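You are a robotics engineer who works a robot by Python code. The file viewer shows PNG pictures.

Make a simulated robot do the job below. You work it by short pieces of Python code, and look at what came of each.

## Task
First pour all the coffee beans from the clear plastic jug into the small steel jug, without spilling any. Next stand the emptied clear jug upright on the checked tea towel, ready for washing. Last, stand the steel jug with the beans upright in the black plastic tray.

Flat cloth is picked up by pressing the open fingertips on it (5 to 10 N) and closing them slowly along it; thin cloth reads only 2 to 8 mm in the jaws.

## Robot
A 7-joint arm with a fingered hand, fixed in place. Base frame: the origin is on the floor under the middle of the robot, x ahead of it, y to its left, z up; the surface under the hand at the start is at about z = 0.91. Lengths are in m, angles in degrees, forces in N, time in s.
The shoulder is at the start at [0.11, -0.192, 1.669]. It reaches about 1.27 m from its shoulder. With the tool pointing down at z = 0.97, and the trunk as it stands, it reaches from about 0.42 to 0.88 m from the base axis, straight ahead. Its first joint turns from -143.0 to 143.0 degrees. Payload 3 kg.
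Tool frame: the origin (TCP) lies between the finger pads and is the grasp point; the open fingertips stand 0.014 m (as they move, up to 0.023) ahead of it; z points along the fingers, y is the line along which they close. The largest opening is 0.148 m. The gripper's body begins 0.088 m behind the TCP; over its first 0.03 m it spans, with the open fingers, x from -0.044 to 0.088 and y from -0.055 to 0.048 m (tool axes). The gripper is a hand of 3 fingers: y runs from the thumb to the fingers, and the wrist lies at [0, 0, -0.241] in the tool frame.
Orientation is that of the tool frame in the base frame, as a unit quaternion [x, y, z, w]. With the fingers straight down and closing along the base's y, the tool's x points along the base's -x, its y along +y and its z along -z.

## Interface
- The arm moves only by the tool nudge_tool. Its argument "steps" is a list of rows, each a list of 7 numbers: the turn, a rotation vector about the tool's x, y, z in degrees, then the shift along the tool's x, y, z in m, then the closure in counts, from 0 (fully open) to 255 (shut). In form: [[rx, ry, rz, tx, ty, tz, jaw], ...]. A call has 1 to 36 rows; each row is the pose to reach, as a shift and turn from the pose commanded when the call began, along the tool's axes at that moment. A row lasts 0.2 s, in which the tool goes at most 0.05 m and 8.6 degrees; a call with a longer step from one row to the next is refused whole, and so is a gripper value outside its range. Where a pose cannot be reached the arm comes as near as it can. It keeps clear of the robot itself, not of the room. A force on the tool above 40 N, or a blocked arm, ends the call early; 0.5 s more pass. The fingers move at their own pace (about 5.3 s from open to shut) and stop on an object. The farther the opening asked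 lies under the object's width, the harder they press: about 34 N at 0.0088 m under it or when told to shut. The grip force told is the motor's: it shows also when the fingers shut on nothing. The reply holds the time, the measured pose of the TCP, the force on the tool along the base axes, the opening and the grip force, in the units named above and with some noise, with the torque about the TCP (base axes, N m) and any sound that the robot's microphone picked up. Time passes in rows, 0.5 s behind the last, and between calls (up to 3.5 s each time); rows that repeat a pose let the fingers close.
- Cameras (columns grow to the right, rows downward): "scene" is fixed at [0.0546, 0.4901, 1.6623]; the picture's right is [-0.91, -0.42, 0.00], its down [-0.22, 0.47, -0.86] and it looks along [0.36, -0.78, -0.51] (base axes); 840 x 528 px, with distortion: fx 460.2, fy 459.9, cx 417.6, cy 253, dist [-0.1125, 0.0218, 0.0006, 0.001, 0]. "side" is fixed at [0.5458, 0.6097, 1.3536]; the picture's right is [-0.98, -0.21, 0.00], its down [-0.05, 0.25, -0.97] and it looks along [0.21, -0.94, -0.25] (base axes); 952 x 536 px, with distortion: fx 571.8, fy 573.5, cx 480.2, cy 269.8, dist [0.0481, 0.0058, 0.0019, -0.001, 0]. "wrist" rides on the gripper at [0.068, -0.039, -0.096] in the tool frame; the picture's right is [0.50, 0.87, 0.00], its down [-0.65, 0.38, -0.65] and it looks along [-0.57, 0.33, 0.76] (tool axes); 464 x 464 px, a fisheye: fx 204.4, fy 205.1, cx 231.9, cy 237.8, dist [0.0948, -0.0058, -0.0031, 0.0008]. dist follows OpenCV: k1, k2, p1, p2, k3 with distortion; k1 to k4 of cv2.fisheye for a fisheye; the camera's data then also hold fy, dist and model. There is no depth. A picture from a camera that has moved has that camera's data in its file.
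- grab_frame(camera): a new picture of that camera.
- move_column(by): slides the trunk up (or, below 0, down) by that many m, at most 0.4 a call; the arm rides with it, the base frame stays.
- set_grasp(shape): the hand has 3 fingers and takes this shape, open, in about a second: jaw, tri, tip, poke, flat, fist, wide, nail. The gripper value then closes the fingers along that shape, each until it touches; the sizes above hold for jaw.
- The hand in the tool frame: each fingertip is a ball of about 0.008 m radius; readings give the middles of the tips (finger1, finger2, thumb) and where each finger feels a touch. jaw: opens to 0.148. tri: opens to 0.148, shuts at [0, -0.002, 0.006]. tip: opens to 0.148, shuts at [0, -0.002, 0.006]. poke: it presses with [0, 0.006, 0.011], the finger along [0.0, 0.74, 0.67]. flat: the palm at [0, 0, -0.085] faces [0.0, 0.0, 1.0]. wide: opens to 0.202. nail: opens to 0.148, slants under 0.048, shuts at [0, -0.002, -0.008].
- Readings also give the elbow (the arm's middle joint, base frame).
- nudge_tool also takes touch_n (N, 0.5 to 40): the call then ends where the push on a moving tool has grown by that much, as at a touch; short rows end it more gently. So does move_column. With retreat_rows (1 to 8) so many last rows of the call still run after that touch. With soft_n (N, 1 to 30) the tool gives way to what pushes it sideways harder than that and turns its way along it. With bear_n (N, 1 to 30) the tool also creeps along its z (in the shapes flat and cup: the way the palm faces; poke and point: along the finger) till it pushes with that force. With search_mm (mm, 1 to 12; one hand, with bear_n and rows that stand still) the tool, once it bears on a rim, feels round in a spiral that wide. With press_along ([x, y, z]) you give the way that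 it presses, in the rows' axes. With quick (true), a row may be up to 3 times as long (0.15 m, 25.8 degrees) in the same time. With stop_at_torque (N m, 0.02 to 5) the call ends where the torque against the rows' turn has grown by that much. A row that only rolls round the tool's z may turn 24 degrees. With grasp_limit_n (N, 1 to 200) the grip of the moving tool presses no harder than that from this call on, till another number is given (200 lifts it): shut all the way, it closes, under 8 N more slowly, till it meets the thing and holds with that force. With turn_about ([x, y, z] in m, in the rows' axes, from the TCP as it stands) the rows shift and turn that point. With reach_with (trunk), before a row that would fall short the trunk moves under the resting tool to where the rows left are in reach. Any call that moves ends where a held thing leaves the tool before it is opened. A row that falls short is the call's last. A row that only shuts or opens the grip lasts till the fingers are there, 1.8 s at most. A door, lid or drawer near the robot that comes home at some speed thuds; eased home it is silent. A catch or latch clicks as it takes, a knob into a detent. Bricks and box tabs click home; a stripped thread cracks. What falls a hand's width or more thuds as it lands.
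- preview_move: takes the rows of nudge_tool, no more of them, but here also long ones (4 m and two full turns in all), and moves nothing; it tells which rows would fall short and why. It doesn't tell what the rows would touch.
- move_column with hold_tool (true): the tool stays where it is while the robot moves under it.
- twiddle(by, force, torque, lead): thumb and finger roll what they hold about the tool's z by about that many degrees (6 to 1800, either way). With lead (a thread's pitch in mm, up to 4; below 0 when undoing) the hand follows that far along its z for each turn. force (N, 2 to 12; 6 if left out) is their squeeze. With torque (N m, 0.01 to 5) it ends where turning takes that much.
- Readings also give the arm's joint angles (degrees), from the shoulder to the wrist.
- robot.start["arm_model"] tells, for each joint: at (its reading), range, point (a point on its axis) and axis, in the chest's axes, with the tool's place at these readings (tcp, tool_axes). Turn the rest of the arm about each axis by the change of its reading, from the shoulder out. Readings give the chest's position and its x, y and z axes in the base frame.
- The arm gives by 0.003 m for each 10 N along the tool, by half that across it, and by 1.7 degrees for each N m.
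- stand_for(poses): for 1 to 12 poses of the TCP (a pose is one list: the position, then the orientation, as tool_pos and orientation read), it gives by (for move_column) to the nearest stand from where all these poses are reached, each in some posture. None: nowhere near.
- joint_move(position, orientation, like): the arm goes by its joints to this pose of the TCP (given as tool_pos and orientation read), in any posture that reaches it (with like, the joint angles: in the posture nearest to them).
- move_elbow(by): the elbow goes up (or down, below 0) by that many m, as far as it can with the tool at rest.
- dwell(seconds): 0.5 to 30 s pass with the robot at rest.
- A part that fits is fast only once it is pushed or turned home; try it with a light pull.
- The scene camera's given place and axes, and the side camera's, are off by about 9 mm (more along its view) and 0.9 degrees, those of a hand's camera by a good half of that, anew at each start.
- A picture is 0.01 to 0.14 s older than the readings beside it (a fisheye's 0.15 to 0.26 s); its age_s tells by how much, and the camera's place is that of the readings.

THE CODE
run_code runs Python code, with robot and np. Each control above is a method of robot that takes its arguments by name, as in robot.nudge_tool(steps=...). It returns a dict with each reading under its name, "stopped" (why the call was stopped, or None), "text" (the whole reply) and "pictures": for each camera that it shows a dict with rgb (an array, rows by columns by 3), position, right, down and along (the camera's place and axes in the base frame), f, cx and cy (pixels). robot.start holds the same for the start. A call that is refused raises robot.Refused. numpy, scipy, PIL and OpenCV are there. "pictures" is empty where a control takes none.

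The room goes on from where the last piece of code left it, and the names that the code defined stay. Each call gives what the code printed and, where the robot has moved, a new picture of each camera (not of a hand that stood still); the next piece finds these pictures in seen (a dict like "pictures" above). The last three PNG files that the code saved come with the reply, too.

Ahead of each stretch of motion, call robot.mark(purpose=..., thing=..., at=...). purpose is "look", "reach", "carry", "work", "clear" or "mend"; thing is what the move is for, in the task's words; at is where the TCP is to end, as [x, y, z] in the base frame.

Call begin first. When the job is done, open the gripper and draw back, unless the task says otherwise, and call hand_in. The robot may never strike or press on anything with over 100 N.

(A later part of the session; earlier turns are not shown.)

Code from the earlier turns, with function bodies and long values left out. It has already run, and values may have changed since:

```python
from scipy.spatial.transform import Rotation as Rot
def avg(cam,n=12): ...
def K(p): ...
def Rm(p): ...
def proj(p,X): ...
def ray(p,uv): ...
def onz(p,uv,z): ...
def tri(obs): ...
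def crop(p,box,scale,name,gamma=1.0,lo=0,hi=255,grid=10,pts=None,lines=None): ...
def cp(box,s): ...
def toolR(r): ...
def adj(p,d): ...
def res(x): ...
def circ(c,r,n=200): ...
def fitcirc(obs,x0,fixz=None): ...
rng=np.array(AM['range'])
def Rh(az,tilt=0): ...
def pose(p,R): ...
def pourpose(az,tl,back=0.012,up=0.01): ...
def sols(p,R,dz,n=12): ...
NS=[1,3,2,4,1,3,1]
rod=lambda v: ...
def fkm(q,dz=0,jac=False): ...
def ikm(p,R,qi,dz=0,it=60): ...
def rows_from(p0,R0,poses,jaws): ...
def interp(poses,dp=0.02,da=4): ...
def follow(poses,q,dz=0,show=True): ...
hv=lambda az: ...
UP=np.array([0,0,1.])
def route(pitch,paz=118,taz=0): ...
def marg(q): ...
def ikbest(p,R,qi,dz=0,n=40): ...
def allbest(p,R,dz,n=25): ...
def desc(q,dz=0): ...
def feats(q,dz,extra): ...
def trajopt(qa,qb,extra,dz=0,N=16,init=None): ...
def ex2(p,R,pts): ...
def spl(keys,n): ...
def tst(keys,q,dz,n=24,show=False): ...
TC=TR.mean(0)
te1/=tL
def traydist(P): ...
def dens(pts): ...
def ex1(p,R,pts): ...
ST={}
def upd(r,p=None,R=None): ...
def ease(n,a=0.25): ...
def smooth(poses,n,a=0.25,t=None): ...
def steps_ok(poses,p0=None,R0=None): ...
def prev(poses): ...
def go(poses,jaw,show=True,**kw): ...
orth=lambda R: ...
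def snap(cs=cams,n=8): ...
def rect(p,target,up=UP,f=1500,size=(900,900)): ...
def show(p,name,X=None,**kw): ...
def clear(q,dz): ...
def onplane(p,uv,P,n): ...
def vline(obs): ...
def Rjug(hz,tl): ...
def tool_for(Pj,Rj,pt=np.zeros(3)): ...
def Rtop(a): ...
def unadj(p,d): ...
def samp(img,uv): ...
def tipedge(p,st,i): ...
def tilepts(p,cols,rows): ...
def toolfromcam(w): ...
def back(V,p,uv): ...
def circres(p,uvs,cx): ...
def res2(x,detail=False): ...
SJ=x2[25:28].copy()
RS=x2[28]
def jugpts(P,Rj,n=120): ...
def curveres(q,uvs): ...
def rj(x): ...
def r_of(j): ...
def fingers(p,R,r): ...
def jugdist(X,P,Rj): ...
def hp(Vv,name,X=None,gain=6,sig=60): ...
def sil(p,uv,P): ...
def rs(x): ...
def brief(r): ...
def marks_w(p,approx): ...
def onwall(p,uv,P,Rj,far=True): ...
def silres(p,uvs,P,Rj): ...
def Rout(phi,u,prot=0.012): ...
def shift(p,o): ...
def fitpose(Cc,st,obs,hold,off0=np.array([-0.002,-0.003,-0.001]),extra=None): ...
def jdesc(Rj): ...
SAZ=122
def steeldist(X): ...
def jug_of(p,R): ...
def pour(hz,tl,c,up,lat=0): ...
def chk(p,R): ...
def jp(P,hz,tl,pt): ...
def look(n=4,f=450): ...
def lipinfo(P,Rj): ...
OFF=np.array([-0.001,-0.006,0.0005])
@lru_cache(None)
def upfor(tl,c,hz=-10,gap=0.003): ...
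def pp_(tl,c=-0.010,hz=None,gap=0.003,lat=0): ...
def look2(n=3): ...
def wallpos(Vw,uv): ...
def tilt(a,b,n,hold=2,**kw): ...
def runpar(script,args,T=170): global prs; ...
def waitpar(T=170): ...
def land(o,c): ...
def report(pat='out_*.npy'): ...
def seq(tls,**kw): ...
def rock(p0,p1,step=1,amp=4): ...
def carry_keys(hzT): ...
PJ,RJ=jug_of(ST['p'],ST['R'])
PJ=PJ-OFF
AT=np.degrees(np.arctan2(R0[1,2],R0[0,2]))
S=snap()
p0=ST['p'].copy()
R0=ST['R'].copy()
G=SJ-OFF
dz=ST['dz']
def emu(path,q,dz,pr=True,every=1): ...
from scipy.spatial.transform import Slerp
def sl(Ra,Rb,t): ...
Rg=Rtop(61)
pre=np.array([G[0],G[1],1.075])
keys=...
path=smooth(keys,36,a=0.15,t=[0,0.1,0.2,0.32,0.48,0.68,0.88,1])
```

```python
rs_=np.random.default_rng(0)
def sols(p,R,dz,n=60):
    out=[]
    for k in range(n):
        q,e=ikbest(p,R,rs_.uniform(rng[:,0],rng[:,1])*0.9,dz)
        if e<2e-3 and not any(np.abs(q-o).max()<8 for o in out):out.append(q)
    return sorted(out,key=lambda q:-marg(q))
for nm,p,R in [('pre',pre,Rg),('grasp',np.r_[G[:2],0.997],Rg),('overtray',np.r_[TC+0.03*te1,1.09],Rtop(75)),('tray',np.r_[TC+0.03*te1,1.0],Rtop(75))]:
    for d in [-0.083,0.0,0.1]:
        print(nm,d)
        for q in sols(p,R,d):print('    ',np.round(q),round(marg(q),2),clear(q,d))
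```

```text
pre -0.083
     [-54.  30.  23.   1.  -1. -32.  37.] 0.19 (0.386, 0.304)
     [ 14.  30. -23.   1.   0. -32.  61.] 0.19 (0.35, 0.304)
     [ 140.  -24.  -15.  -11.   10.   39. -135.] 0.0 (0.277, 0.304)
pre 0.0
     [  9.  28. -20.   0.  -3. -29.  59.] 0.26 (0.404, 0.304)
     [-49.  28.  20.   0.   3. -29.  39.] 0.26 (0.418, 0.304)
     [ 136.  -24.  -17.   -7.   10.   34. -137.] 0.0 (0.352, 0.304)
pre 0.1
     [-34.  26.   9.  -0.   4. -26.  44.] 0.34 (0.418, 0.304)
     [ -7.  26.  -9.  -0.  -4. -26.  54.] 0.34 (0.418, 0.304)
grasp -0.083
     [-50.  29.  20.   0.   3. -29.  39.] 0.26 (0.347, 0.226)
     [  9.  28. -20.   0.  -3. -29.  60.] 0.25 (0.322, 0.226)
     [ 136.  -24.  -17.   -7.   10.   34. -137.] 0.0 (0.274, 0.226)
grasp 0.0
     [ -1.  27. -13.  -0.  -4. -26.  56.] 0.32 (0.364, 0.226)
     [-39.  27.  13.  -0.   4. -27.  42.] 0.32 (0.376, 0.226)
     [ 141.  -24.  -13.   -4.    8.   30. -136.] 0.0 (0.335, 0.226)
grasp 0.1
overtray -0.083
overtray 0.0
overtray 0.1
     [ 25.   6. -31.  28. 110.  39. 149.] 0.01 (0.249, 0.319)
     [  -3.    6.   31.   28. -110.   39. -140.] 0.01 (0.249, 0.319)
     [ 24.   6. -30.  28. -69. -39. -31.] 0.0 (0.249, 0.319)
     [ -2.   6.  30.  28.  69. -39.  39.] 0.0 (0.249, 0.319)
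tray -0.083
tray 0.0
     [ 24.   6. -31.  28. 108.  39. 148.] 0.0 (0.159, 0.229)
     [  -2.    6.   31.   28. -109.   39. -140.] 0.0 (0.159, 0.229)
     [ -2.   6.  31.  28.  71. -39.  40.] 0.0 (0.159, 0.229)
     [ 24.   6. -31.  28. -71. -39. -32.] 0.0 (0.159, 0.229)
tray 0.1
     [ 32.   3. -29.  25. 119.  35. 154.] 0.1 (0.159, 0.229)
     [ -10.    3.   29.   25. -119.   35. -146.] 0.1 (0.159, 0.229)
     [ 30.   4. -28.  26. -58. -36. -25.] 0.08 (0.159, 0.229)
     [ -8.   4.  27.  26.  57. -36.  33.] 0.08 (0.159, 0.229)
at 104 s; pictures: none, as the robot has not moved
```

```python
RAM=np.array([0.916,-0.469,0.961])
def handpts(p,R,r=0.08):
    F=np.vstack(fingers(p,R,r))
    body=p+np.array([[0,0,-0.09],[0.04,0,-0.11],[-0.04,0,-0.11],[0,0.04,-0.11],[0,-0.04,-0.11],[0.08,-0.046,-0.1]])@R.T
    return np.vstack([F,body])
def cjd(X):
    Q=(X-PJ)@RJ
    cyl=np.hypot(np.maximum(np.hypot(Q[:,0],Q[:,1])-0.06,0),np.maximum(Q[:,2],0))
    hd=np.linalg.norm(np.maximum(np.abs(Q-[-0.075,0,-0.065])-[0.023,0.011,0.06],0),axis=1)
    return float(min(cyl.min(),hd.min())-0.0085)
def extra(p,R,pts):
    X=handpts(p,R)
    away=np.clip((np.linalg.norm(p-pw))/0.1,0,1)
    return 25*np.array([max(0.03+0.03*away-cjd(X),0),max(0.08-traydist(X),0),max(0.035-steeldist(X+OFF),0),max(X[:,0].max()-1.0,0),max(1.08-p[2],0)*away])
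pw=p0-0.075*hv(AT)+0.028*UP
qw,e=ikm(pw,R0,ST['q'],dz)
qb,e=ikm(pre,Rg,np.array([-54,27,23,5,8,-35,38.]),dz);print(np.round(qw),np.round(qb))
Qo=trajopt(qw,qb,extra,dz,N=16)
for q in Qo:
    p,R,pts=fkm(q,dz);X=handpts(p,R)
    print(np.round(p,3),'az',round(np.degrees(np.arctan2(R[1,2],R[0,2]))),'pitch',round(np.degrees(np.arcsin(-R[2,2]))),np.round(q),round(marg(q),2),round(cjd(X),3),round(traydist(X),3),steeldist(X+OFF))
```

```text
[ 97.  19. -15.   4.  63. -30. -42.] [-52.  27.  22.   5.   6. -35.  39.]
[ 0.641 -0.752  1.038] az 24 pitch 10 [ 97.  19. -15.   4.  63. -30. -42.] 0.24 0.028 0.269 0.7585
[ 0.628 -0.758  1.083] az 26 pitch 17 [ 98.  18. -17.   9.  54. -33. -35.] 0.17 0.042 0.292 0.7788
[ 0.629 -0.748  1.128] az 28 pitch 23 [ 97.  18. -18.  12.  48. -35. -29.] 0.1 0.051 0.302 0.7816
[ 0.655 -0.716  1.16 ] az 31 pitch 27 [ 95.  18. -20.  14.  44. -37. -24.] 0.06 0.058 0.285 0.7528
[ 0.698 -0.668  1.167] az 36 pitch 30 [ 90.  18. -21.  14.  41. -37. -19.] 0.05 0.063 0.246 0.6985
[ 0.748 -0.61   1.163] az 43 pitch 33 [ 82.  19. -20.  13.  41. -37. -15.] 0.05 0.071 0.206 0.6341
[ 0.798 -0.55   1.154] az 50 pitch 36 [ 73.  21. -18.  12.  41. -37. -11.] 0.06 0.111 0.179 0.5683
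[ 0.842 -0.49   1.142] az 58 pitch 41 [ 63.  23. -15.  10.  41. -36.  -8.] 0.08 0.156 0.168 0.5044
[ 0.879 -0.43   1.129] az 66 pitch 45 [ 51.  25. -11.   7.  41. -35.  -5.] 0.09 0.209 0.156 0.4405
[ 0.906 -0.37   1.117] az 74 pitch 50 [ 38.  27.  -6.   5.  39. -35.  -2.] 0.1 0.27 0.148 0.3786
[ 0.924 -0.308  1.107] az 82 pitch 54 [ 24.  28.  -1.   3.  36. -35.   0.] 0.11 0.332 0.16 0.3188
[ 0.932 -0.244  1.099] az 88 pitch 59 [  9.  29.   5.   1.  31. -34.   4.] 0.12 0.395 0.191 0.2587
[ 0.931 -0.18   1.092] az 94 pitch 64 [ -5.  30.  10.   1.  25. -34.   8.] 0.13 0.457 0.213 0.1973
[ 0.922 -0.114  1.087] az 99 pitch 70 [-19.  30.  15.   1.  19. -34.  14.] 0.14 0.513 0.235 0.1421
[ 0.908 -0.048  1.083] az 104 pitch 76 [-31.  30.  19.   2.  14. -34.  22.] 0.13 0.567 0.266 0.0969
[0.887 0.018 1.08 ] az 109 pitch 83 [-43.  29.  21.   3.   9. -34.  30.] 0.12 0.619 0.296 0.0649
code80:21: RuntimeWarning: invalid value encountered in arcsin
  print(np.round(p,3),'az',round(np.degrees(np.arctan2(R[1,2],R[0,2]))),'pitch',round(np.degrees(np.arcsin(-R[2,2]))),np.round(q),round(marg(q),2),round(cjd(X),3),round(traydist(X),3),steeldist(X+OFF))
Traceback (most recent call last):
  File "code80", line 21, in <module>
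    print(np.round(p,3),'az',round(np.degrees(np.arctan2(R[1,2],R[0,2]))),'pitch',round(np.degrees(np.arcsin(-R[2,2]))),np.round(q),round(marg(q),2),round(cjd(X),3),round(traydist(X),3),steeldist(X+OFF))
                                                                                  ~~~~~^^^^^^^^^^^^^^^^^^^^^^^^^^^^^^^^
ValueError: cannot convert float NaN to integer
at 104 s; pictures: none, as the robot has not moved
```

```python
KP=[fkm(q,dz)[:2] for q in Qo];KP=[(p,orth(R)) for p,R in KP];KP[-1]=(pre,Rg)
def bylen(keys,w=0.003):
    d=[np.hypot(np.linalg.norm(b[0]-a[0]),w*np.degrees(Rot.from_matrix(b[1]@a[1].T).magnitude())) for a,b in zip(keys[:-1],keys[1:])]
    t=np.r_[0,np.cumsum(d)];return t/t[-1]
k1=[(p0,R0),(p0-0.025*hv(AT)+0.007*UP,R0),(p0-0.05*hv(AT)+0.015*UP,R0),(p0-0.078*hv(AT)+0.033*UP,sl(R0,KP[1][1],0.12)),(KP[1][0]-0.006*hv(AT),KP[1][1]),KP[2]]
path1=smooth(k1,13,a=0.3,t=bylen(k1))
print(steps_ok([(p0,R0)]+path1))
for p,R in path1:print(np.round(p,3),[jugdist(f,PJ,RJ) for f in fingers(p,R,r_of(7))])
k2=KP[2:]
k2=[(p+UP*h,R) for (p,R),h in zip(k2,[0,0,0,0,0,0,0,0.002,0.005,0.009,0.013,0.016,0.017,0.012,0])]
path2=smooth(k2,28,a=0.2,t=bylen(k2))
print(steps_ok([k2[0]]+path2))
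Q,E=emu(path1+path2,ST['q'],dz,every=2);print(E.max(),np.round(Q[-1]))
print(prev(path1[1::2]+path1[-1:]+path2))
```

```text
(np.float64(0.02097906226540902), np.float64(3.8564720881055687))
[ 0.707 -0.722  1.01 ] [(0.0047, 0.0538), (0.0071, 0.1013), (0.0063, 0.0127)]
[ 0.7   -0.725  1.013] [(0.0097, 0.0561), (0.008, 0.1054), (0.0072, 0.0108)]
[ 0.688 -0.731  1.016] [(0.0185, 0.0592), (0.0098, 0.1126), (0.009, 0.0087)]
[ 0.672 -0.738  1.021] [(0.0306, 0.0631), (0.0155, 0.1225), (0.0146, 0.0067)]
[ 0.654 -0.746  1.03 ] [(0.041, 0.0689), (0.0251, 0.1259), (0.0244, 0.017)]
[ 0.639 -0.753  1.042] [(0.0532, 0.0802), (0.0357, 0.1266), (0.035, 0.0326)]
[ 0.629 -0.758  1.057] [(0.0672, 0.093), (0.0443, 0.1286), (0.0433, 0.0461)]
[ 0.624 -0.76   1.074] [(0.083, 0.1053), (0.0486, 0.1309), (0.0485, 0.0555)]
[ 0.623 -0.759  1.092] [(0.0992, 0.1172), (0.0475, 0.1311), (0.0504, 0.0592)]
[ 0.625 -0.755  1.108] [(0.1139, 0.1281), (0.0471, 0.1301), (0.0501, 0.0591)]
[ 0.627 -0.751  1.119] [(0.1245, 0.1362), (0.0491, 0.1297), (0.051, 0.0596)]
[ 0.629 -0.749  1.126] [(0.1308, 0.1412), (0.0515, 0.13), (0.0524, 0.0605)]
[ 0.629 -0.748  1.128] [(0.1329, 0.1429), (0.0525, 0.1302), (0.053, 0.061)]
(np.float64(0.14552898861841568), np.float64(17.297979913891723))
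0 [ 0.707 -0.722  1.01 ] [ 87.  20. -12.   2.  69. -27. -47.] 0.0001 0.3 (0.354, 0.09)
2 [ 0.688 -0.731  1.016] [ 90.  19. -13.   3.  67. -28. -46.] 0.0 0.28 (0.369, 0.096)
4 [ 0.654 -0.746  1.03 ] [ 94.  19. -14.   4.  64. -30. -42.] 0.0 0.24 (0.398, 0.109)
6 [ 0.629 -0.758  1.057] [ 97.  18. -15.   7.  60. -31. -38.] 0.0 0.2 (0.399, 0.145)
8 [ 0.623 -0.759  1.092] [ 97.  18. -16.  10.  54. -33. -33.] 0.0 0.14 (0.392, 0.196)
10 [ 0.627 -0.751  1.119] [ 96.  18. -17.  12.  50. -35. -30.] 0.0 0.11 (0.385, 0.234)
12 [ 0.629 -0.748  1.128] [ 96.  18. -17.  12.  49. -35. -28.] 0.0 0.1 (0.383, 0.247)
14 [ 0.636 -0.739  1.139] [ 95.  18. -18.  13.  48. -36. -27.] 0.0 0.08 (0.38, 0.261)
16 [ 0.66  -0.71   1.163] [ 93.  18. -19.  14.  44. -37. -23.] 0.0 0.05 (0.371, 0.295)
18 [ 0.712 -0.652  1.166] [ 89.  18. -21.  13.  40. -37. -18.] 0.0 0.05 (0.356, 0.301)
20 [ 0.768 -0.587  1.16 ] [ 85.  21. -23.  11.  38. -35. -15.] 0.0001 0.09 (0.348, 0.309)
22 [ 0.821 -0.521  1.148] [ 80.  25. -24.   6.  40. -32. -14.] 0.0 0.17 (0.315, 0.308)
24 [ 0.867 -0.451  1.133] [ 66.  29. -20.   1.  44. -30. -13.] 0.0 0.22 (0.301, 0.306)
26 [ 0.904 -0.376  1.12 ] [ 46.  31. -12.  -2.  42. -30. -10.] 0.0001 0.2 (0.294, 0.305)
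28 [ 0.926 -0.296  1.111] [ 27.  30.  -4.  -0.  34. -32.  -1.] 0.0001 0.17 (0.284, 0.307)
30 [ 0.932 -0.211  1.106] [ 20.  32.  -5.  -2.  29. -31.  10.] 0.0002 0.18 (0.294, 0.313)
32 [ 0.925 -0.126  1.104] [ 15.  34.  -8.  -5.  25. -28.  20.] 0.0 0.1 (0.325, 0.32)
34 [ 0.906 -0.043  1.1  ] [  9.  36. -11.  -8.  20. -26.  32.] 0.0 0.03 (0.37, 0.324)
36 [0.883 0.029 1.09 ] [  4.  37. -13.  -9.  16. -24.  44.] 0.0001 0.01 (0.401, 0.317)
38 [0.867 0.07  1.079] [  1.  37. -15.  -9.  12. -24.  52.] 0.0 0.01 (0.41, 0.307)
40 [0.862 0.084 1.075] [ -0.  37. -15.  -9.  10. -24.  54.] 0.0001 0.01 (0.409, 0.304)
0.00018890451657101073 [ -0.  37. -15.  -9.  10. -24.  54.]
every row is in reach
at 104 s; pictures: scene, wrist, side
```

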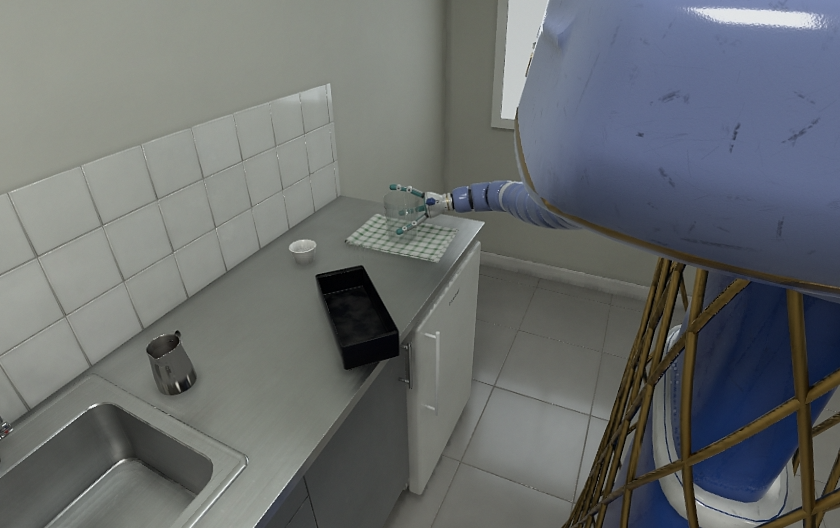

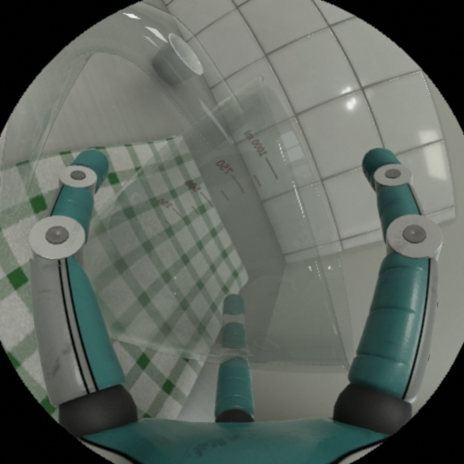

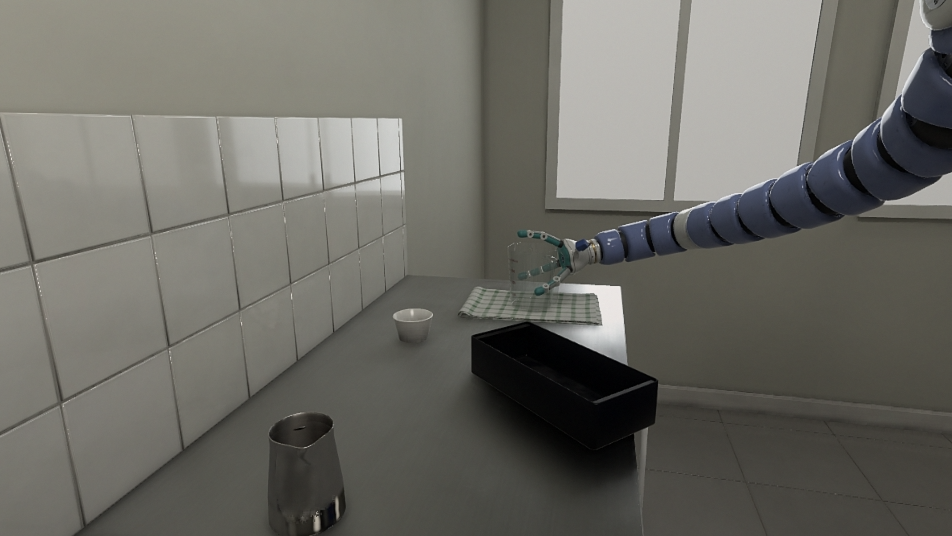

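```python
S_before=S
robot.mark(purpose='clear',thing='clear plastic jug',at=[float(v) for v in path1[-1][0]])
r=go(path1,[0,0]+[7]*11)
```

```text
time_s: 106.8
tool_pos: [0.6278, -0.7489, 1.1291]
orientation: [0.696, 0.46, 0.548, 0.056]
ft_force: [-0.4, 0.1, -0.6]
torque: [0.0, 0.01, 0.0]
gripper_width: 0.1441
grasp_force: 0.0
shape: jaw
fingertips: [[0.0695, 0.0401, 0.0056], [-0.0691, 0.0402, 0.0069], [0.0001, -0.0799, 0.0061]]
joint angles: [94.3, 17.1, -16.4, 13.3, 49.9, -35.8, -26.7]
elbow: [0.2551, -0.6514, 1.1886]
joints allow a turn about the tool's z of: [250.0, -140.0]
trunk travel left (down, up): [-0.703, 0.187]
chest position: [0.0012, -0.0054, 1.4994]
chest axes: [[1.0, 0.0, -0.0008], [0.0, 1.0, 0.0031], [0.0008, -0.0031, 1.0]]
at 107 s; pictures: scene, wrist, side
```

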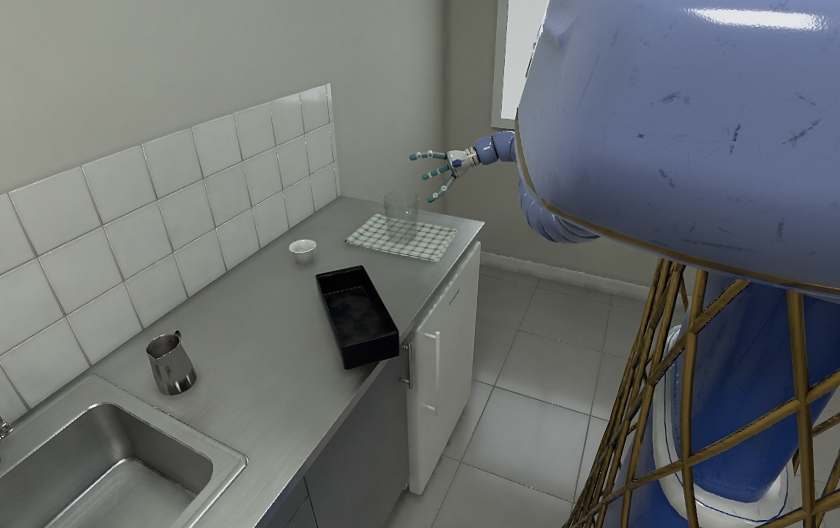

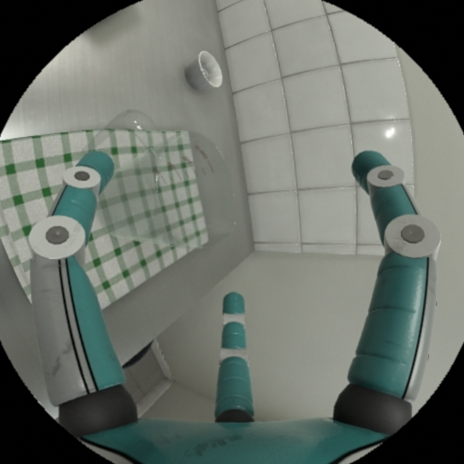

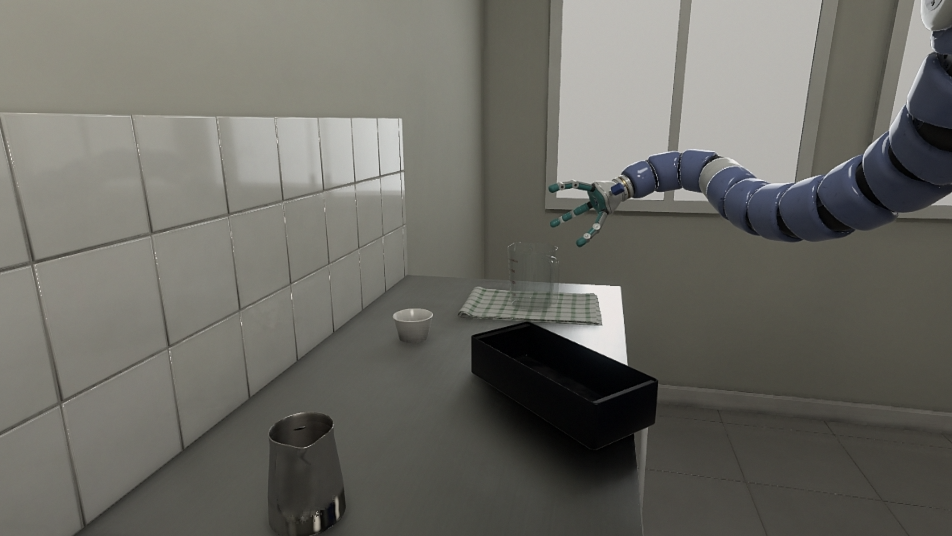

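```python
gp=np.r_[G[:2],0.997]
def carrykeys(z0,s=0.03,a=75,zt=1.085):
    A=np.r_[G[:2],z0];B=np.r_[TC+s*te1,zt]
    return [(A,Rg),((A+B)/2+UP*0.0,sl(Rg,Rtop(a),0.5)),(B,Rtop(a))]
for qi in [np.array([0,37,-15,-9,10,-24,54.]),np.array([14,30,-23,1,0,-32,61.]),np.array([-52,27,22,5,6,-35,39.])]:
    Q,E=emu(smooth([(pre,Rg),(gp,Rg)],8),qi,dz,pr=False)
    print('grasp',np.round(Q[-1]))
    pa=smooth(carrykeys(0.997+0.185),20)
    Q,E=emu(pa,Q[-1],dz+0.185,every=2)
print(steps_ok(path2),prev(path2))
```

```text
grasp [ -1.  33. -14.  -7.   5. -23.  56.]
0 [0.86  0.081 1.181] [ -1.  33. -14.  -8.   5. -23.  56.] 0.0001 0.12 (0.487, 0.41)
2 [0.847 0.061 1.176] [  1.  35. -16. -10.   9. -21.  53.] 0.0 0.07 (0.467, 0.405)
4 [0.822 0.021 1.166] [  8.  37. -20. -13.  17. -18.  48.] 0.0001 0.0 (0.429, 0.394)
6 [ 0.79  -0.029  1.153] [ 32.  37. -36. -10.  24. -19.  50.] 0.0001 0.0 (0.384, 0.382)
8 [ 0.759 -0.079  1.14 ] [ 35.  37. -36. -11.  25. -19.  43.] 0.0218 0.0 (0.345, 0.36)
10 [ 0.727 -0.128  1.127] [ 38.  37. -36. -13.  28. -18.  35.] 0.0413 0.0 (0.304, 0.338)
12 [ 0.695 -0.178  1.114] [ 41.  37. -36. -14.  30. -17.  27.] 0.057 0.0 (0.263, 0.314)
14 [ 0.664 -0.228  1.101] [ 44.  37. -36. -16.  34. -16.  17.] 0.0684 0.0 (0.226, 0.291)
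16 [ 0.638 -0.268  1.091] [ 47.  37. -36. -17.  37. -14.   8.] 0.0742 0.0 (0.204, 0.274)
18 [ 0.626 -0.288  1.086] [ 49.  37. -36. -17.  37. -15.   5.] 0.0764 0.0 (0.203, 0.273)
grasp [  9.  29. -20.  -0.  -2. -29.  60.]
0 [0.86  0.081 1.181] [ 10.  29. -20.  -0.  -2. -29.  60.] 0.0001 0.27 (0.487, 0.41)
2 [0.847 0.061 1.176] [ 18.  29. -25.  -2.  -1. -28.  60.] 0.0 0.25 (0.467, 0.405)
4 [0.822 0.021 1.166] [ 30.  31. -31.  -3.   2. -26.  60.] 0.0 0.13 (0.429, 0.394)
6 [ 0.79  -0.029  1.153] [ 33.  37. -36. -10.  22. -20.  51.] 0.0001 0.0 (0.384, 0.381)
8 [ 0.759 -0.079  1.14 ] [ 35.  37. -36. -11.  25. -19.  43.] 0.0218 0.0 (0.345, 0.36)
10 [ 0.727 -0.128  1.127] [ 38.  37. -36. -13.  28. -18.  35.] 0.0413 0.0 (0.304, 0.338)
12 [ 0.695 -0.178  1.114] [ 41.  37. -36. -14.  30. -17.  27.] 0.057 0.0 (0.263, 0.314)
14 [ 0.664 -0.228  1.101] [ 44.  37. -36. -16.  34. -16.  17.] 0.0684 0.0 (0.226, 0.291)
16 [ 0.638 -0.268  1.091] [ 47.  37. -36. -17.  37. -14.   8.] 0.0742 0.0 (0.204, 0.274)
18 [ 0.626 -0.288  1.086] [ 49.  37. -36. -17.  37. -15.   5.] 0.0764 0.0 (0.203, 0.273)
grasp [-49.  27.  20.   3.   7. -31.  40.]
0 [0.86  0.081 1.181] [-50.  26.  20.   3.   7. -31.  39.] 0.0001 0.2 (0.487, 0.41)
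2 [0.847 0.061 1.176] [-55.  25.  25.   4.  11. -32.  36.] 0.0 0.18 (0.467, 0.405)
4 [0.822 0.021 1.166] [-65.  23.  32.   4.  18. -32.  31.] 0.0 0.11 (0.429, 0.394)
6 [ 0.79  -0.029  1.153] [-61.  15.  36.  11.  47. -37.  40.] 0.0001 0.0 (0.38, 0.382)
8 [ 0.759 -0.079  1.14 ] [-49.  11.  36.  17.  61. -38.  48.] 0.0 0.0 (0.343, 0.369)
10 [ 0.727 -0.128  1.127] [-38.   9.  36.  20.  68. -38.  50.] 0.0 0.0 (0.308, 0.356)
12 [ 0.695 -0.178  1.114] [-28.   7.  36.  23.  72. -37.  49.] 0.0 0.0 (0.279, 0.343)
14 [ 0.664 -0.228  1.101] [-19.   6.  36.  25.  75. -37.  46.] 0.0 0.0 (0.26, 0.33)
16 [ 0.638 -0.268  1.091] [-12.   5.  36.  26.  76. -36.  43.] 0.0 0.0 (0.249, 0.319)
18 [ 0.626 -0.288  1.086] [ -9.   5.  36.  27.  77. -36.  40.] 0.0001 0.0 (0.244, 0.314)
(np.float64(0.04352552074541746), np.float64(4.854058363489318)) every row is in reach
at 107 s; pictures: scene, wrist, side
```

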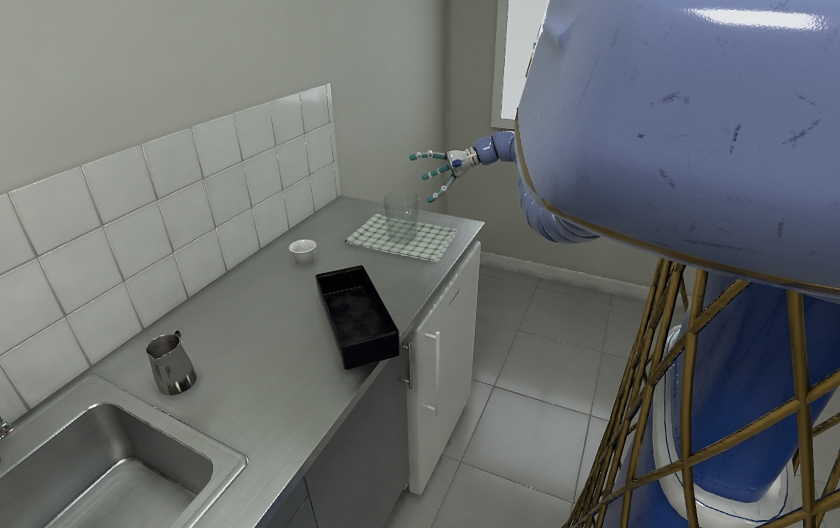

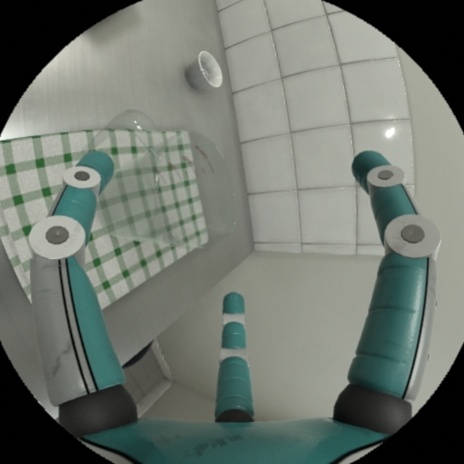

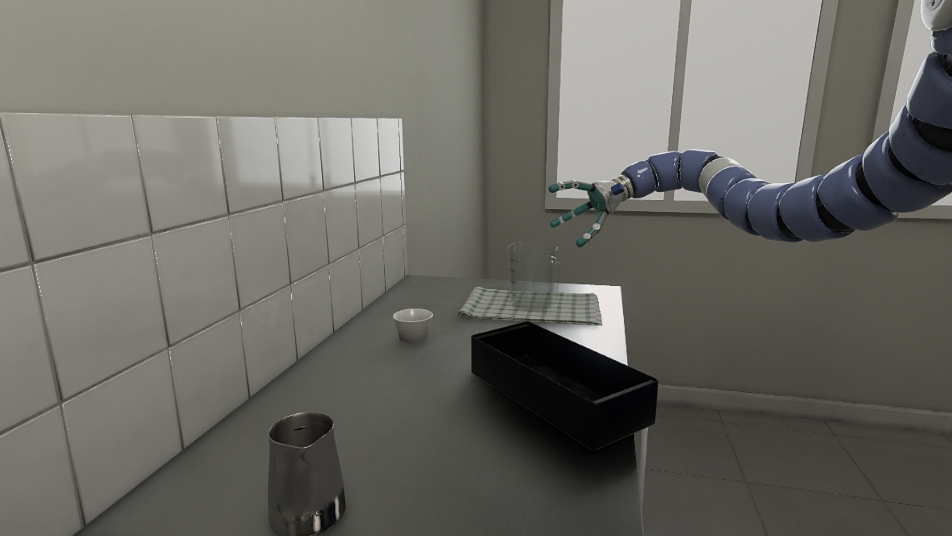

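```python
def mk(inw,up,c=0.62,w=0.3,n=28):
    t=bylen(k2);b=np.exp(-((t-c)/w)**2)*np.sin(np.pi*t)**0.7*np.clip(t/0.3,0,1);b/=b.max();b[-1]=0
    ks=[(p+bb*np.array([-inw,0,up]),R) for (p,R),bb in zip(k2,b)]
    return smooth(ks,n,a=0.2,t=bylen(ks))
later=[(gp,Rg)]+[(p-0.185*UP,R) for p,R in smooth(carrykeys(0.997+0.185),6,a=0.05)]+[(np.r_[TC+0.03*te1,1.0-0.185],Rtop(75))]
for inw in [0,0.015,0.03,0.045,0.06,0.08]:
  for up in [0,0.02]:
    pa=mk(inw,up);Q,E=emu(pa,ST['q'],dz,pr=False)
    print(inw,up,np.round(Q[-1]),round(E.max(),4),'min j6',Q[:,5].min().round(1),'j3',Q[:,2].min().round(),Q[:,2].max().round(),'maxstep',np.abs(np.diff(Q,axis=0)).max().round(1),prev(pa+later)[:110])
```

```text
0 0 [ -0.  37. -15.  -9.  10. -24.  54.] 0.0002 min j6 -37.4 j3 -23.0 -3.0 maxstep 10.5 would fall short: row 31, 32, 33, 34, 35, 36 (row 31: joint 2, 3 at its end (1 is at the shoulder); short by 0
0 0.02 [ -0.  37. -15.  -9.  10. -24.  55.] 0.0002 min j6 -37.4 j3 -23.0 -4.0 maxstep 10.3 would fall short: row 31, 32, 33, 34, 35, 36 (row 31: joint 2, 3 at its end (1 is at the shoulder); short by 0
0.015 0 [  2.  36. -16.  -8.  11. -24.  55.] 0.0002 min j6 -37.4 j3 -23.0 -10.0 maxstep 8.5 would fall short: row 31, 32, 33, 34, 35, 36 (row 31: joint 2, 3 at its end (1 is at the shoulder); short by 0
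0.015 0.02 [  2.  36. -17.  -8.  11. -24.  55.] 0.0002 min j6 -37.4 j3 -23.0 -11.0 maxstep 8.4 would fall short: row 31, 32, 33, 34, 35, 36 (row 31: joint 2, 3 at its end (1 is at the shoulder); short by 0
0.03 0 [  3.  36. -17.  -8.  11. -25.  56.] 0.0002 min j6 -37.4 j3 -23.0 -15.0 maxstep 7.0 would fall short: row 31, 32, 33, 34, 35, 36 (row 31: joint 2, 3 at its end (1 is at the shoulder); short by 0
0.03 0.02 [  3.  36. -17.  -8.  11. -25.  56.] 0.0002 min j6 -37.4 j3 -24.0 -15.0 maxstep 6.9 would fall short: row 31, 32, 33, 34, 35, 36 (row 31: joint 2, 3 at its end (1 is at the shoulder); short by 0
0.045 0 [  4.  36. -18.  -7.  11. -25.  56.] 0.0002 min j6 -37.4 j3 -24.0 -16.0 maxstep 6.5 would fall short: row 31, 32, 33, 34, 35, 36 (row 31: joint 2, 3 at its end (1 is at the shoulder); short by 0
0.045 0.02 [  4.  36. -18.  -7.  11. -25.  57.] 0.0002 min j6 -37.4 j3 -24.0 -16.0 maxstep 6.4 would fall short: row 31, 32, 33, 34, 35, 36 (row 31: joint 2, 3 at its end (1 is at the shoulder); short by 0
0.06 0 [  5.  36. -19.  -7.  11. -25.  57.] 0.0002 min j6 -37.4 j3 -25.0 -16.0 maxstep 6.4 would fall short: row 31, 32, 33, 34, 35, 36 (row 31: joint 2, 3 at its end (1 is at the shoulder); short by 0
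0.06 0.02 [  5.  36. -19.  -7.  11. -25.  57.] 0.0002 min j6 -37.4 j3 -25.0 -16.0 maxstep 6.5 would fall short: row 31, 32, 33, 34, 35, 36 (row 31: joint 2, 3 at its end (1 is at the shoulder); short by 0
0.08 0 [  7.  35. -19.  -6.  10. -26.  58.] 0.0002 min j6 -37.4 j3 -28.0 -16.0 maxstep 7.4 would fall short: row 31, 32, 33, 34, 35, 36 (row 31: joint 2, 3 at its end (1 is at the shoulder); short by 0
0.08 0.02 [  6.  35. -19.  -6.  10. -26.  58.] 0.0002 min j6 -37.4 j3 -29.0 -16.0 maxstep 7.5 would fall short: row 31, 32, 33, 34, 35, 36 (row 31: joint 2, 3 at its end (1 is at the shoulder); short by 0
at 107 s; pictures: scene, wrist, side
```

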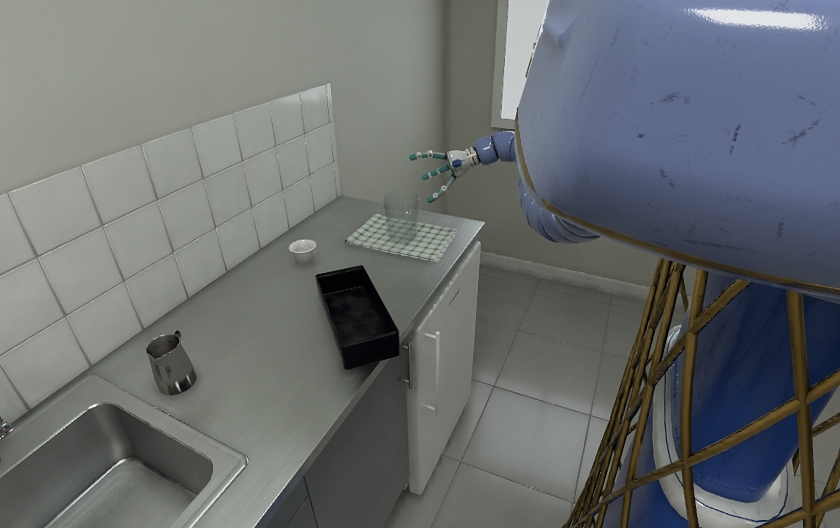

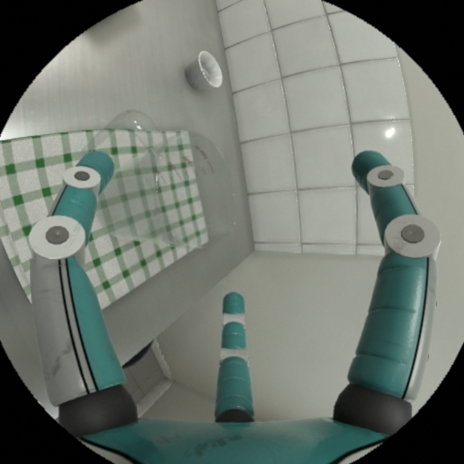

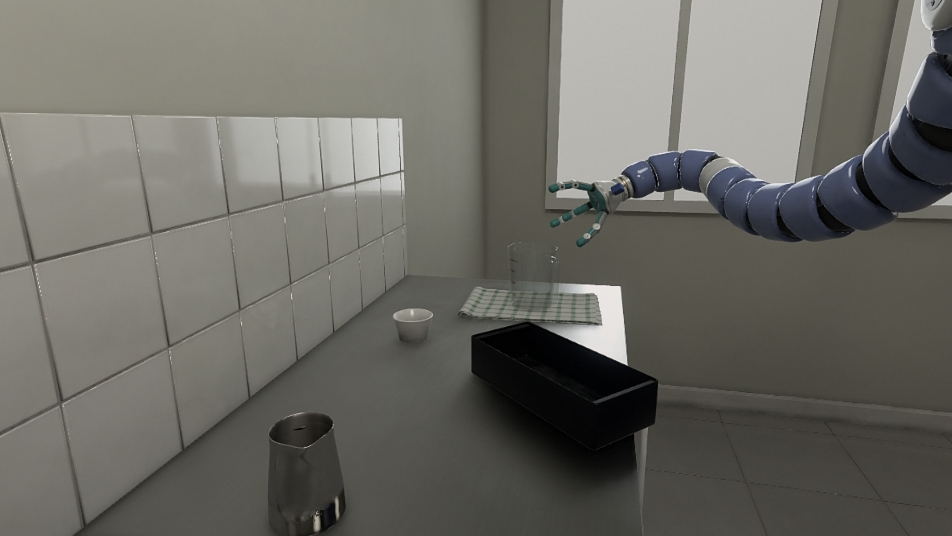

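```python
def desc(q,dz):
    p,R,pts=fkm(q,dz);X=handpts(p,R)
    print(np.round(p,3),'az',round(np.degrees(np.arctan2(R[1,2],R[0,2]))),'pitch',round(np.degrees(np.arcsin(np.clip(-R[2,2],-1,1)))),np.round(q),round(marg(q),2),'cj',round(cjd(X),3),'tray',round(traydist(X),3),'sj',steeldist(X+OFF),'xmax',X[:,0].max().round(3))
qA,_=ikm(pre,Rg,np.array([-52,27,22,5,6,-35,39.]),dz);qB,_=ikm(pre,Rg,np.array([12,27,-22,5,-6,-35,60.]),dz)
for qq in [qA,qB]:
    print('joint line to',np.round(qq))
    for q in np.linspace(ST['q'],qq,13):desc(q,dz)
p1,R1=ST['p'].copy(),ST['R'].copy()
def mk2(x,n=28):
    # cubic Bezier in position, orientation = slerp + bump
    t=np.linspace(0,1,13);c1=p1+x[0:3];c2=pre+x[3:6]
    P=[(1-s)**3*p1+3*s*(1-s)**2*c1+3*s*s*(1-s)*c2+s**3*pre for s in t]
    Rs=[rod(3*s*(1-s)**2*x[6:9]+3*s*s*(1-s)*x[9:12])@sl(R1,Rg,s) for s in t]
    ks=list(zip(P,Rs));return smooth(ks,n,a=0.2,t=bylen(ks))
```

```text
joint line to [-52.  27.  22.   5.   6. -35.  39.]
[ 0.627 -0.745  1.132] az 27 pitch 23 [ 94.  17. -16.  13.  50. -36. -27.] 0.08 cj 0.052 tray 0.3 sj 0.7792 xmax 0.657
[ 0.691 -0.69   1.084] az 35 pitch 31 [ 82.  18. -13.  13.  46. -36. -21.] 0.08 cj -0.009 tray 0.228 sj 0.7075 xmax 0.728
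[ 0.743 -0.632  1.046] az 43 pitch 38 [ 70.  19. -10.  12.  43. -36. -16.] 0.09 cj -0.009 tray 0.167 sj 0.6348 xmax 0.79
[ 0.787 -0.573  1.017] az 51 pitch 46 [ 58.  20.  -7.  11.  39. -36. -10.] 0.09 cj 0.005 tray 0.12 sj 0.5618 xmax 0.841
[ 0.825 -0.513  0.997] az 59 pitch 53 [ 46.  20.  -4.  11.  35. -35.  -5.] 0.09 cj 0.078 tray 0.097 sj 0.4929 xmax 0.885
[ 0.858 -0.45   0.988] az 66 pitch 59 [ 33.  21.  -1.  10.  32. -35.   1.] 0.09 cj 0.157 tray 0.077 sj 0.4265 xmax 0.921
[ 0.885 -0.384  0.986] az 73 pitch 65 [ 21.  22.   3.   9.  28. -35.   6.] 0.09 cj 0.237 tray 0.056 sj 0.3609 xmax 0.95
[ 0.907 -0.313  0.992] az 80 pitch 71 [  9.  23.   6.   9.  24. -35.  12.] 0.1 cj 0.319 tray 0.091 sj 0.2949 xmax 0.972
[ 0.92  -0.238  1.004] az 86 pitch 76 [ -3.  24.   9.   8.  20. -35.  17.] 0.1 cj 0.397 tray 0.155 sj 0.2221 xmax 0.986
[ 0.923 -0.159  1.02 ] az 91 pitch 80 [-15.  25.  12.   7.  17. -35.  23.] 0.1 cj 0.469 tray 0.193 sj 0.1446 xmax 0.99
[ 0.916 -0.077  1.038] az 95 pitch 84 [-27.  26.  15.   7.  13. -35.  28.] 0.1 cj 0.54 tray 0.239 sj 0.0807 xmax 0.983
[0.895 0.005 1.057] az 99 pitch 87 [-40.  26.  19.   6.   9. -35.  34.] 0.1 cj 0.609 tray 0.286 sj 0.04 xmax 0.963
[0.862 0.084 1.075] az 20 pitch 90 [-52.  27.  22.   5.   6. -35.  39.] 0.11 cj 0.67 tray 0.323 sj 0.0656 xmax 0.93
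joint line to [ 12.  27. -22.   5.  -6. -35.  59.]
[ 0.627 -0.745  1.132] az 27 pitch 23 [ 94.  17. -16.  13.  50. -36. -27.] 0.08 cj 0.052 tray 0.3 sj 0.7792 xmax 0.657
[ 0.691 -0.688  1.118] az 35 pitch 28 [ 87.  18. -17.  13.  45. -36. -20.] 0.08 cj 0.015 tray 0.236 sj 0.7062 xmax 0.725
[ 0.746 -0.625  1.105] az 42 pitch 33 [ 81.  19. -17.  12.  41. -36. -12.] 0.09 cj 0.008 tray 0.18 sj 0.6321 xmax 0.789
[ 0.793 -0.557  1.093] az 49 pitch 38 [ 74.  20. -18.  11.  36. -36.  -5.] 0.09 cj 0.057 tray 0.14 sj 0.5574 xmax 0.842
[ 0.83  -0.485  1.082] az 57 pitch 44 [ 67.  21. -18.  11.  31. -35.   2.] 0.09 cj 0.118 tray 0.12 sj 0.4823 xmax 0.886
[ 0.858 -0.412  1.073] az 64 pitch 49 [ 60.  21. -19.  10.  27. -35.   9.] 0.09 cj 0.192 tray 0.1 sj 0.4075 xmax 0.919
[ 0.878 -0.338  1.065] az 71 pitch 55 [ 53.  22. -19.   9.  22. -35.  16.] 0.1 cj 0.27 tray 0.102 sj 0.3335 xmax 0.943
[ 0.891 -0.265  1.06 ] az 79 pitch 60 [ 46.  23. -20.   8.  18. -35.  23.] 0.1 cj 0.349 tray 0.141 sj 0.2614 xmax 0.957
[ 0.896 -0.192  1.057] az 86 pitch 66 [ 39.  24. -20.   8.  13. -35.  31.] 0.1 cj 0.424 tray 0.159 sj 0.1925 xmax 0.964
[ 0.896 -0.121  1.057] az 94 pitch 72 [ 32.  25. -20.   7.   8. -35.  38.] 0.1 cj 0.492 tray 0.198 sj 0.1306 xmax 0.964
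[ 0.889 -0.051  1.059] az 101 pitch 78 [ 25.  26. -21.   6.   4. -35.  45.] 0.1 cj 0.556 tray 0.242 sj 0.0808 xmax 0.957
[0.878 0.017 1.066] az 108 pitch 84 [ 19.  27. -21.   6.  -1. -35.  52.] 0.11 cj 0.614 tray 0.284 sj 0.0534 xmax 0.946
[0.862 0.084 1.075] az 11 pitch 90 [ 12.  27. -22.   5.  -6. -35.  59.] 0.11 cj 0.67 tray 0.323 sj 0.0656 xmax 0.93
at 107 s; pictures: none, as the robot has not moved
```

```python
import time
def keys2(x,m=15):
    t=np.linspace(0,1,m);c1=p1+x[0:3];c2=pre+x[3:6];SL=Slerp([0,1],Rot.from_matrix([R1,Rg]))(t).as_matrix()
    return [((1-s)**3*p1+3*s*(1-s)**2*c1+3*s*s*(1-s)*c2+s**3*pre,rod(3*s*(1-s)**2*x[6:9]+3*s*s*(1-s)*x[9:12])@Rs) for s,Rs in zip(t,SL)]
def cost2(x,pr=False):
    ks=keys2(x);q=ST['q'];Q=[q];E=[]
    for p,R in ks[1:]:
        q,e=ikm(p,R,q,dz,it=12);Q.append(q);E.append(e)
    Q=np.array(Q)
    L=sum(np.linalg.norm(b[0]-a[0]) for a,b in zip(ks[:-1],ks[1:]));A=sum(np.arccos(np.clip((np.trace(b[1]@a[1].T)-1)/2,-1,1)) for a,b in zip(ks[:-1],ks[1:]))
    pen=0
    for i,(p,R) in enumerate(ks[1:]):
        X=p+HP@R.T
        pen+=max(0.05-cjd(X),0)+max(0.08-traydist(X),0)+max(0.045-steeldist(X+OFF),0)+max(X[:,0].max()-1.0,0)+max(1.03-X[:,2].min(),0)
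    dq=np.abs(np.diff(Q,axis=0))
    c=L+0.25*A+10*pen+30*max(max(E)-3e-4,0)+0.06*max(6-Q[-1,3],0)+0.0006*dq.sum()+0.005*max(dq.max()-16,0)
    if pr:print('L',L,'A',np.degrees(A),'pen',pen,'E',max(E),np.round(Q[-1]),dq.max())
    return c
HP=handpts(np.zeros(3),np.eye(3))[::2]
def cem(cost,mu,sd,iters,n,tmax=50):
    t0=time.time();best=(cost(mu),mu.copy());C=np.diag(sd**2)
    for it in range(iters):
        Xs=rs_.multivariate_normal(mu,C,n);cs=np.array([cost(x) for x in Xs]);o=np.argsort(cs)[:n//4]
        if cs[o[0]]<best[0]:best=(cs[o[0]],Xs[o[0]].copy())
        d=Xs[o]-mu;C=0.7*C+0.3*d.T@d/len(o);mu=Xs[o].mean(0)
        if time.time()-t0>tmax:break
    print('iters',it,best[0]);return best[1],mu,np.sqrt(np.diag(C))
x0=np.array([0.06,0.2,0.14, 0.02,-0.3,0.03, 0,0,0,0,0,0.])
xb,mu,sd=cem(cost2,x0,np.r_[[0.05]*6,[0.25]*6],40,32)
print(np.round(xb,3));cost2(xb,True)
Q,E=emu(keys2(xb),ST['q'],dz,pr=False)
for q in Q:desc(q,dz)
```

```text
iters 39 1.4083189000247747
[ 0.04   0.108  0.082  0.102 -0.235 -0.047  0.053 -0.039 -0.026  0.137 -0.167  0.142]
L 0.8932595829264618 A 67.81499745877136 pen 0 E 0.0001245727950796811 [-42.  24.  16.  10.  10. -38.  44.] 15.658050310901459
[ 0.629 -0.748  1.128] az 28 pitch 23 [ 94.  18. -16.  13.  50. -35. -28.] 0.09 cj 0.051 tray 0.302 sj 0.7816 xmax 0.659
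[ 0.641 -0.719  1.142] az 27 pitch 27 [ 92.  16. -17.  16.  44. -37. -20.] 0.04 cj 0.049 tray 0.28 sj 0.7539 xmax 0.672
[ 0.66  -0.681  1.149] az 27 pitch 31 [ 83.  15. -15.  20.  44. -39. -13.] 0.0 cj 0.049 tray 0.247 sj 0.7142 xmax 0.696
[ 0.684 -0.633  1.149] az 28 pitch 35 [ 68.  14.  -5.  22.  56. -39.  -2.] 0.01 cj 0.054 tray 0.206 sj 0.6639 xmax 0.723
[ 0.711 -0.577  1.145] az 28 pitch 39 [ 59.  13.  -3.  24.  56. -39.   5.] 0.0 cj 0.054 tray 0.163 sj 0.605 xmax 0.754
[ 0.74  -0.516  1.137] az 29 pitch 42 [ 50.  13.   0.  26.  55. -39.  12.] 0.0 cj 0.094 tray 0.127 sj 0.5393 xmax 0.786
[ 0.77  -0.45   1.127] az 30 pitch 46 [ 41.  12.   2.  27.  52. -39.  18.] 0.0 cj 0.153 tray 0.11 sj 0.4669 xmax 0.819
[ 0.799 -0.38   1.115] az 31 pitch 51 [ 31.  12.   4.  28.  49. -39.  24.] 0.0 cj 0.222 tray 0.099 sj 0.391 xmax 0.851
[ 0.826 -0.309  1.102] az 31 pitch 55 [ 20.  13.   6.  27.  45. -39.  30.] 0.0 cj 0.294 tray 0.1 sj 0.315 xmax 0.881
[ 0.849 -0.236  1.09 ] az 32 pitch 60 [  9.  13.   9.  26.  42. -39.  35.] 0.0 cj 0.369 tray 0.135 sj 0.2416 xmax 0.907
[ 0.867 -0.165  1.079] az 32 pitch 65 [ -3.  14.  12.  25.  38. -39.  40.] 0.0 cj 0.442 tray 0.167 sj 0.1747 xmax 0.928
[ 0.879 -0.096  1.071] az 32 pitch 70 [-16.  16.  16.  22.  37. -39.  43.] 0.0 cj 0.511 tray 0.214 sj 0.1207 xmax 0.942
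[ 0.883 -0.031  1.067] az 32 pitch 76 [-28.  18.  18.  19.  31. -39.  44.] 0.0 cj 0.573 tray 0.259 sj 0.0656 xmax 0.948
[0.878 0.03  1.068] az 31 pitch 83 [-37.  21.  18.  15.  22. -39.  44.] 0.0 cj 0.626 tray 0.296 sj 0.0438 xmax 0.945
[0.862 0.084 1.075] az 23 pitch 90 [-42.  24.  16.  10.  10. -38.  44.] 0.02 cj 0.67 tray 0.323 sj 0.0656 xmax 0.93
at 107 s; pictures: none, as the robot has not moved
```

```python
cands={}
for zz,z1 in [(-0.047,0.082),(-0.015,0.09),(0.01,0.095)]:
    x=xb.copy();x[5]=zz;x[2]=z1;ks=keys2(x);pa=smooth(ks,26,a=0.22,t=bylen(ks));cands[zz]=pa
    Q,E=emu(pa,ST['q'],dz,pr=False)
    print(zz,steps_ok(pa),np.round(Q[-1]),round(E.max(),4),'j3',Q[:,2].max().round(),'maxstep',np.abs(np.diff(Q,axis=0)).max().round(1),'cj',round(min(cjd(handpts(p,R)) for p,R in pa),3),'sj',min(steeldist(handpts(p,R,0.065)+OFF) for p,R in pa))
    print('   z',np.round([p[2] for p,R in pa][::2],3))
    print('   ',prev(pa));print('   ',prev(pa+later))
```

```text
-0.047 (np.float64(0.04463582089951145), np.float64(4.198669408693946)) [-43.  24.  16.  10.  10. -38.  44.] 0.0002 j3 19.0 maxstep 11.8 cj 0.046 sj 0.0408
   z [1.13  1.142 1.15  1.146 1.136 1.123 1.109 1.094 1.081 1.071 1.067 1.071 1.074]
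    every row is in reach
    every row is in reach
-0.015 (np.float64(0.044659213299983125), np.float64(4.181702579681284)) [-44.  25.  17.  10.  10. -38.  44.] 0.0002 j3 20.0 maxstep 12.3 cj 0.049 sj 0.0468
   z [1.13  1.144 1.154 1.155 1.148 1.137 1.124 1.11  1.097 1.084 1.076 1.074 1.075]
    every row is in reach
    every row is in reach
0.01 (np.float64(0.04472326252358825), np.float64(4.1694111791305835)) [-44.  25.  17.   9.  10. -38.  43.] 0.0002 j3 22.0 maxstep 12.6 cj 0.05 sj 0.0508
   z [1.13  1.145 1.158 1.161 1.157 1.148 1.136 1.122 1.108 1.095 1.083 1.077 1.075]
    every row is in reach
    every row is in reach
at 107 s; pictures: scene, wrist, side
```

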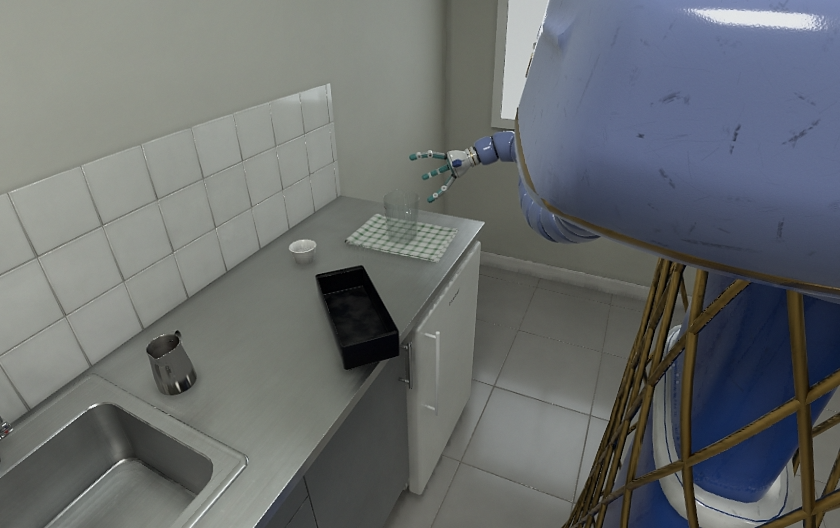

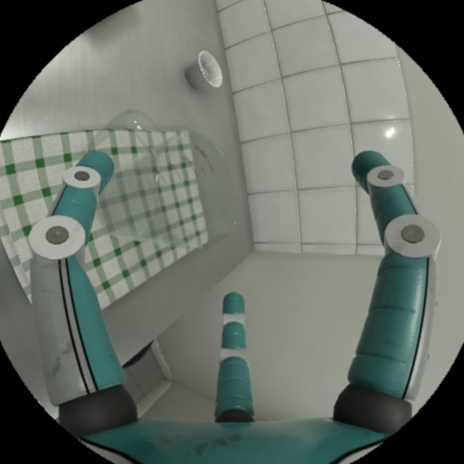

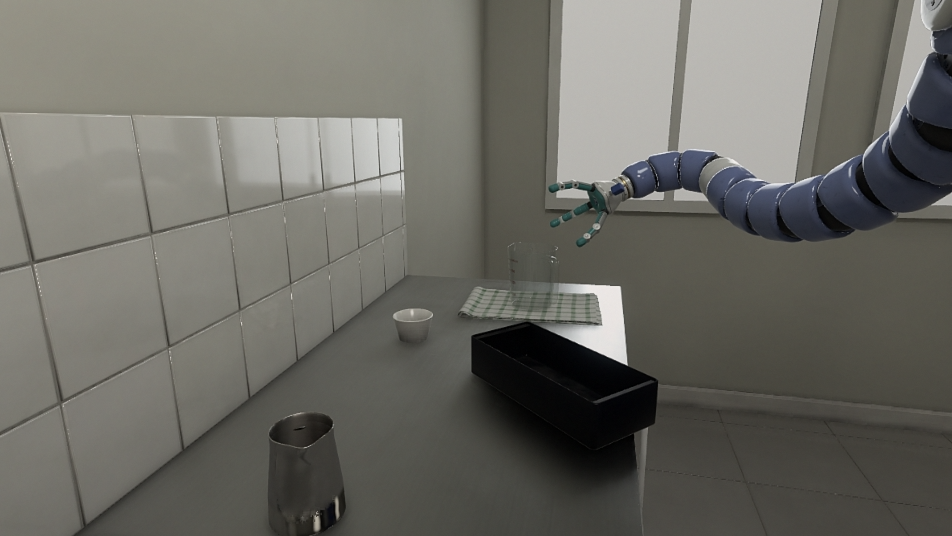

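```python
pa=cands[0.01]
robot.mark(purpose='reach',thing='small steel jug',at=[float(v) for v in gp])
r=go(pa,[7,20,35,50]+[62]*(len(pa)-4))
```

```text
time_s: 113.9
tool_pos: [0.8631, 0.0831, 1.0753]
orientation: [0.862, 0.508, 0.002, 0.0]
ft_force: [-0.8, 1.2, 0.3]
torque: [-0.02, -0.02, 0.01]
gripper_width: 0.1093
grasp_force: 0.1
shape: jaw
fingertips: [[0.055, 0.0323, 0.0059], [-0.0562, 0.0318, 0.0054], [-0.0003, -0.0642, 0.0061]]
joint angles: [-50.9, 26.3, 21.4, 6.7, 8.1, -36.1, 40.3]
elbow: [0.6012, 0.0328, 1.3583]
joints allow a turn about the tool's z of: [130.0, -210.0]
trunk travel left (down, up): [-0.703, 0.187]
chest position: [0.0034, -0.0005, 1.4997]
chest axes: [[1.0, 0.0, -0.0021], [0.0, 1.0, 0.0003], [0.0021, -0.0003, 1.0]]
at 114 s; pictures: scene, wrist, side
```

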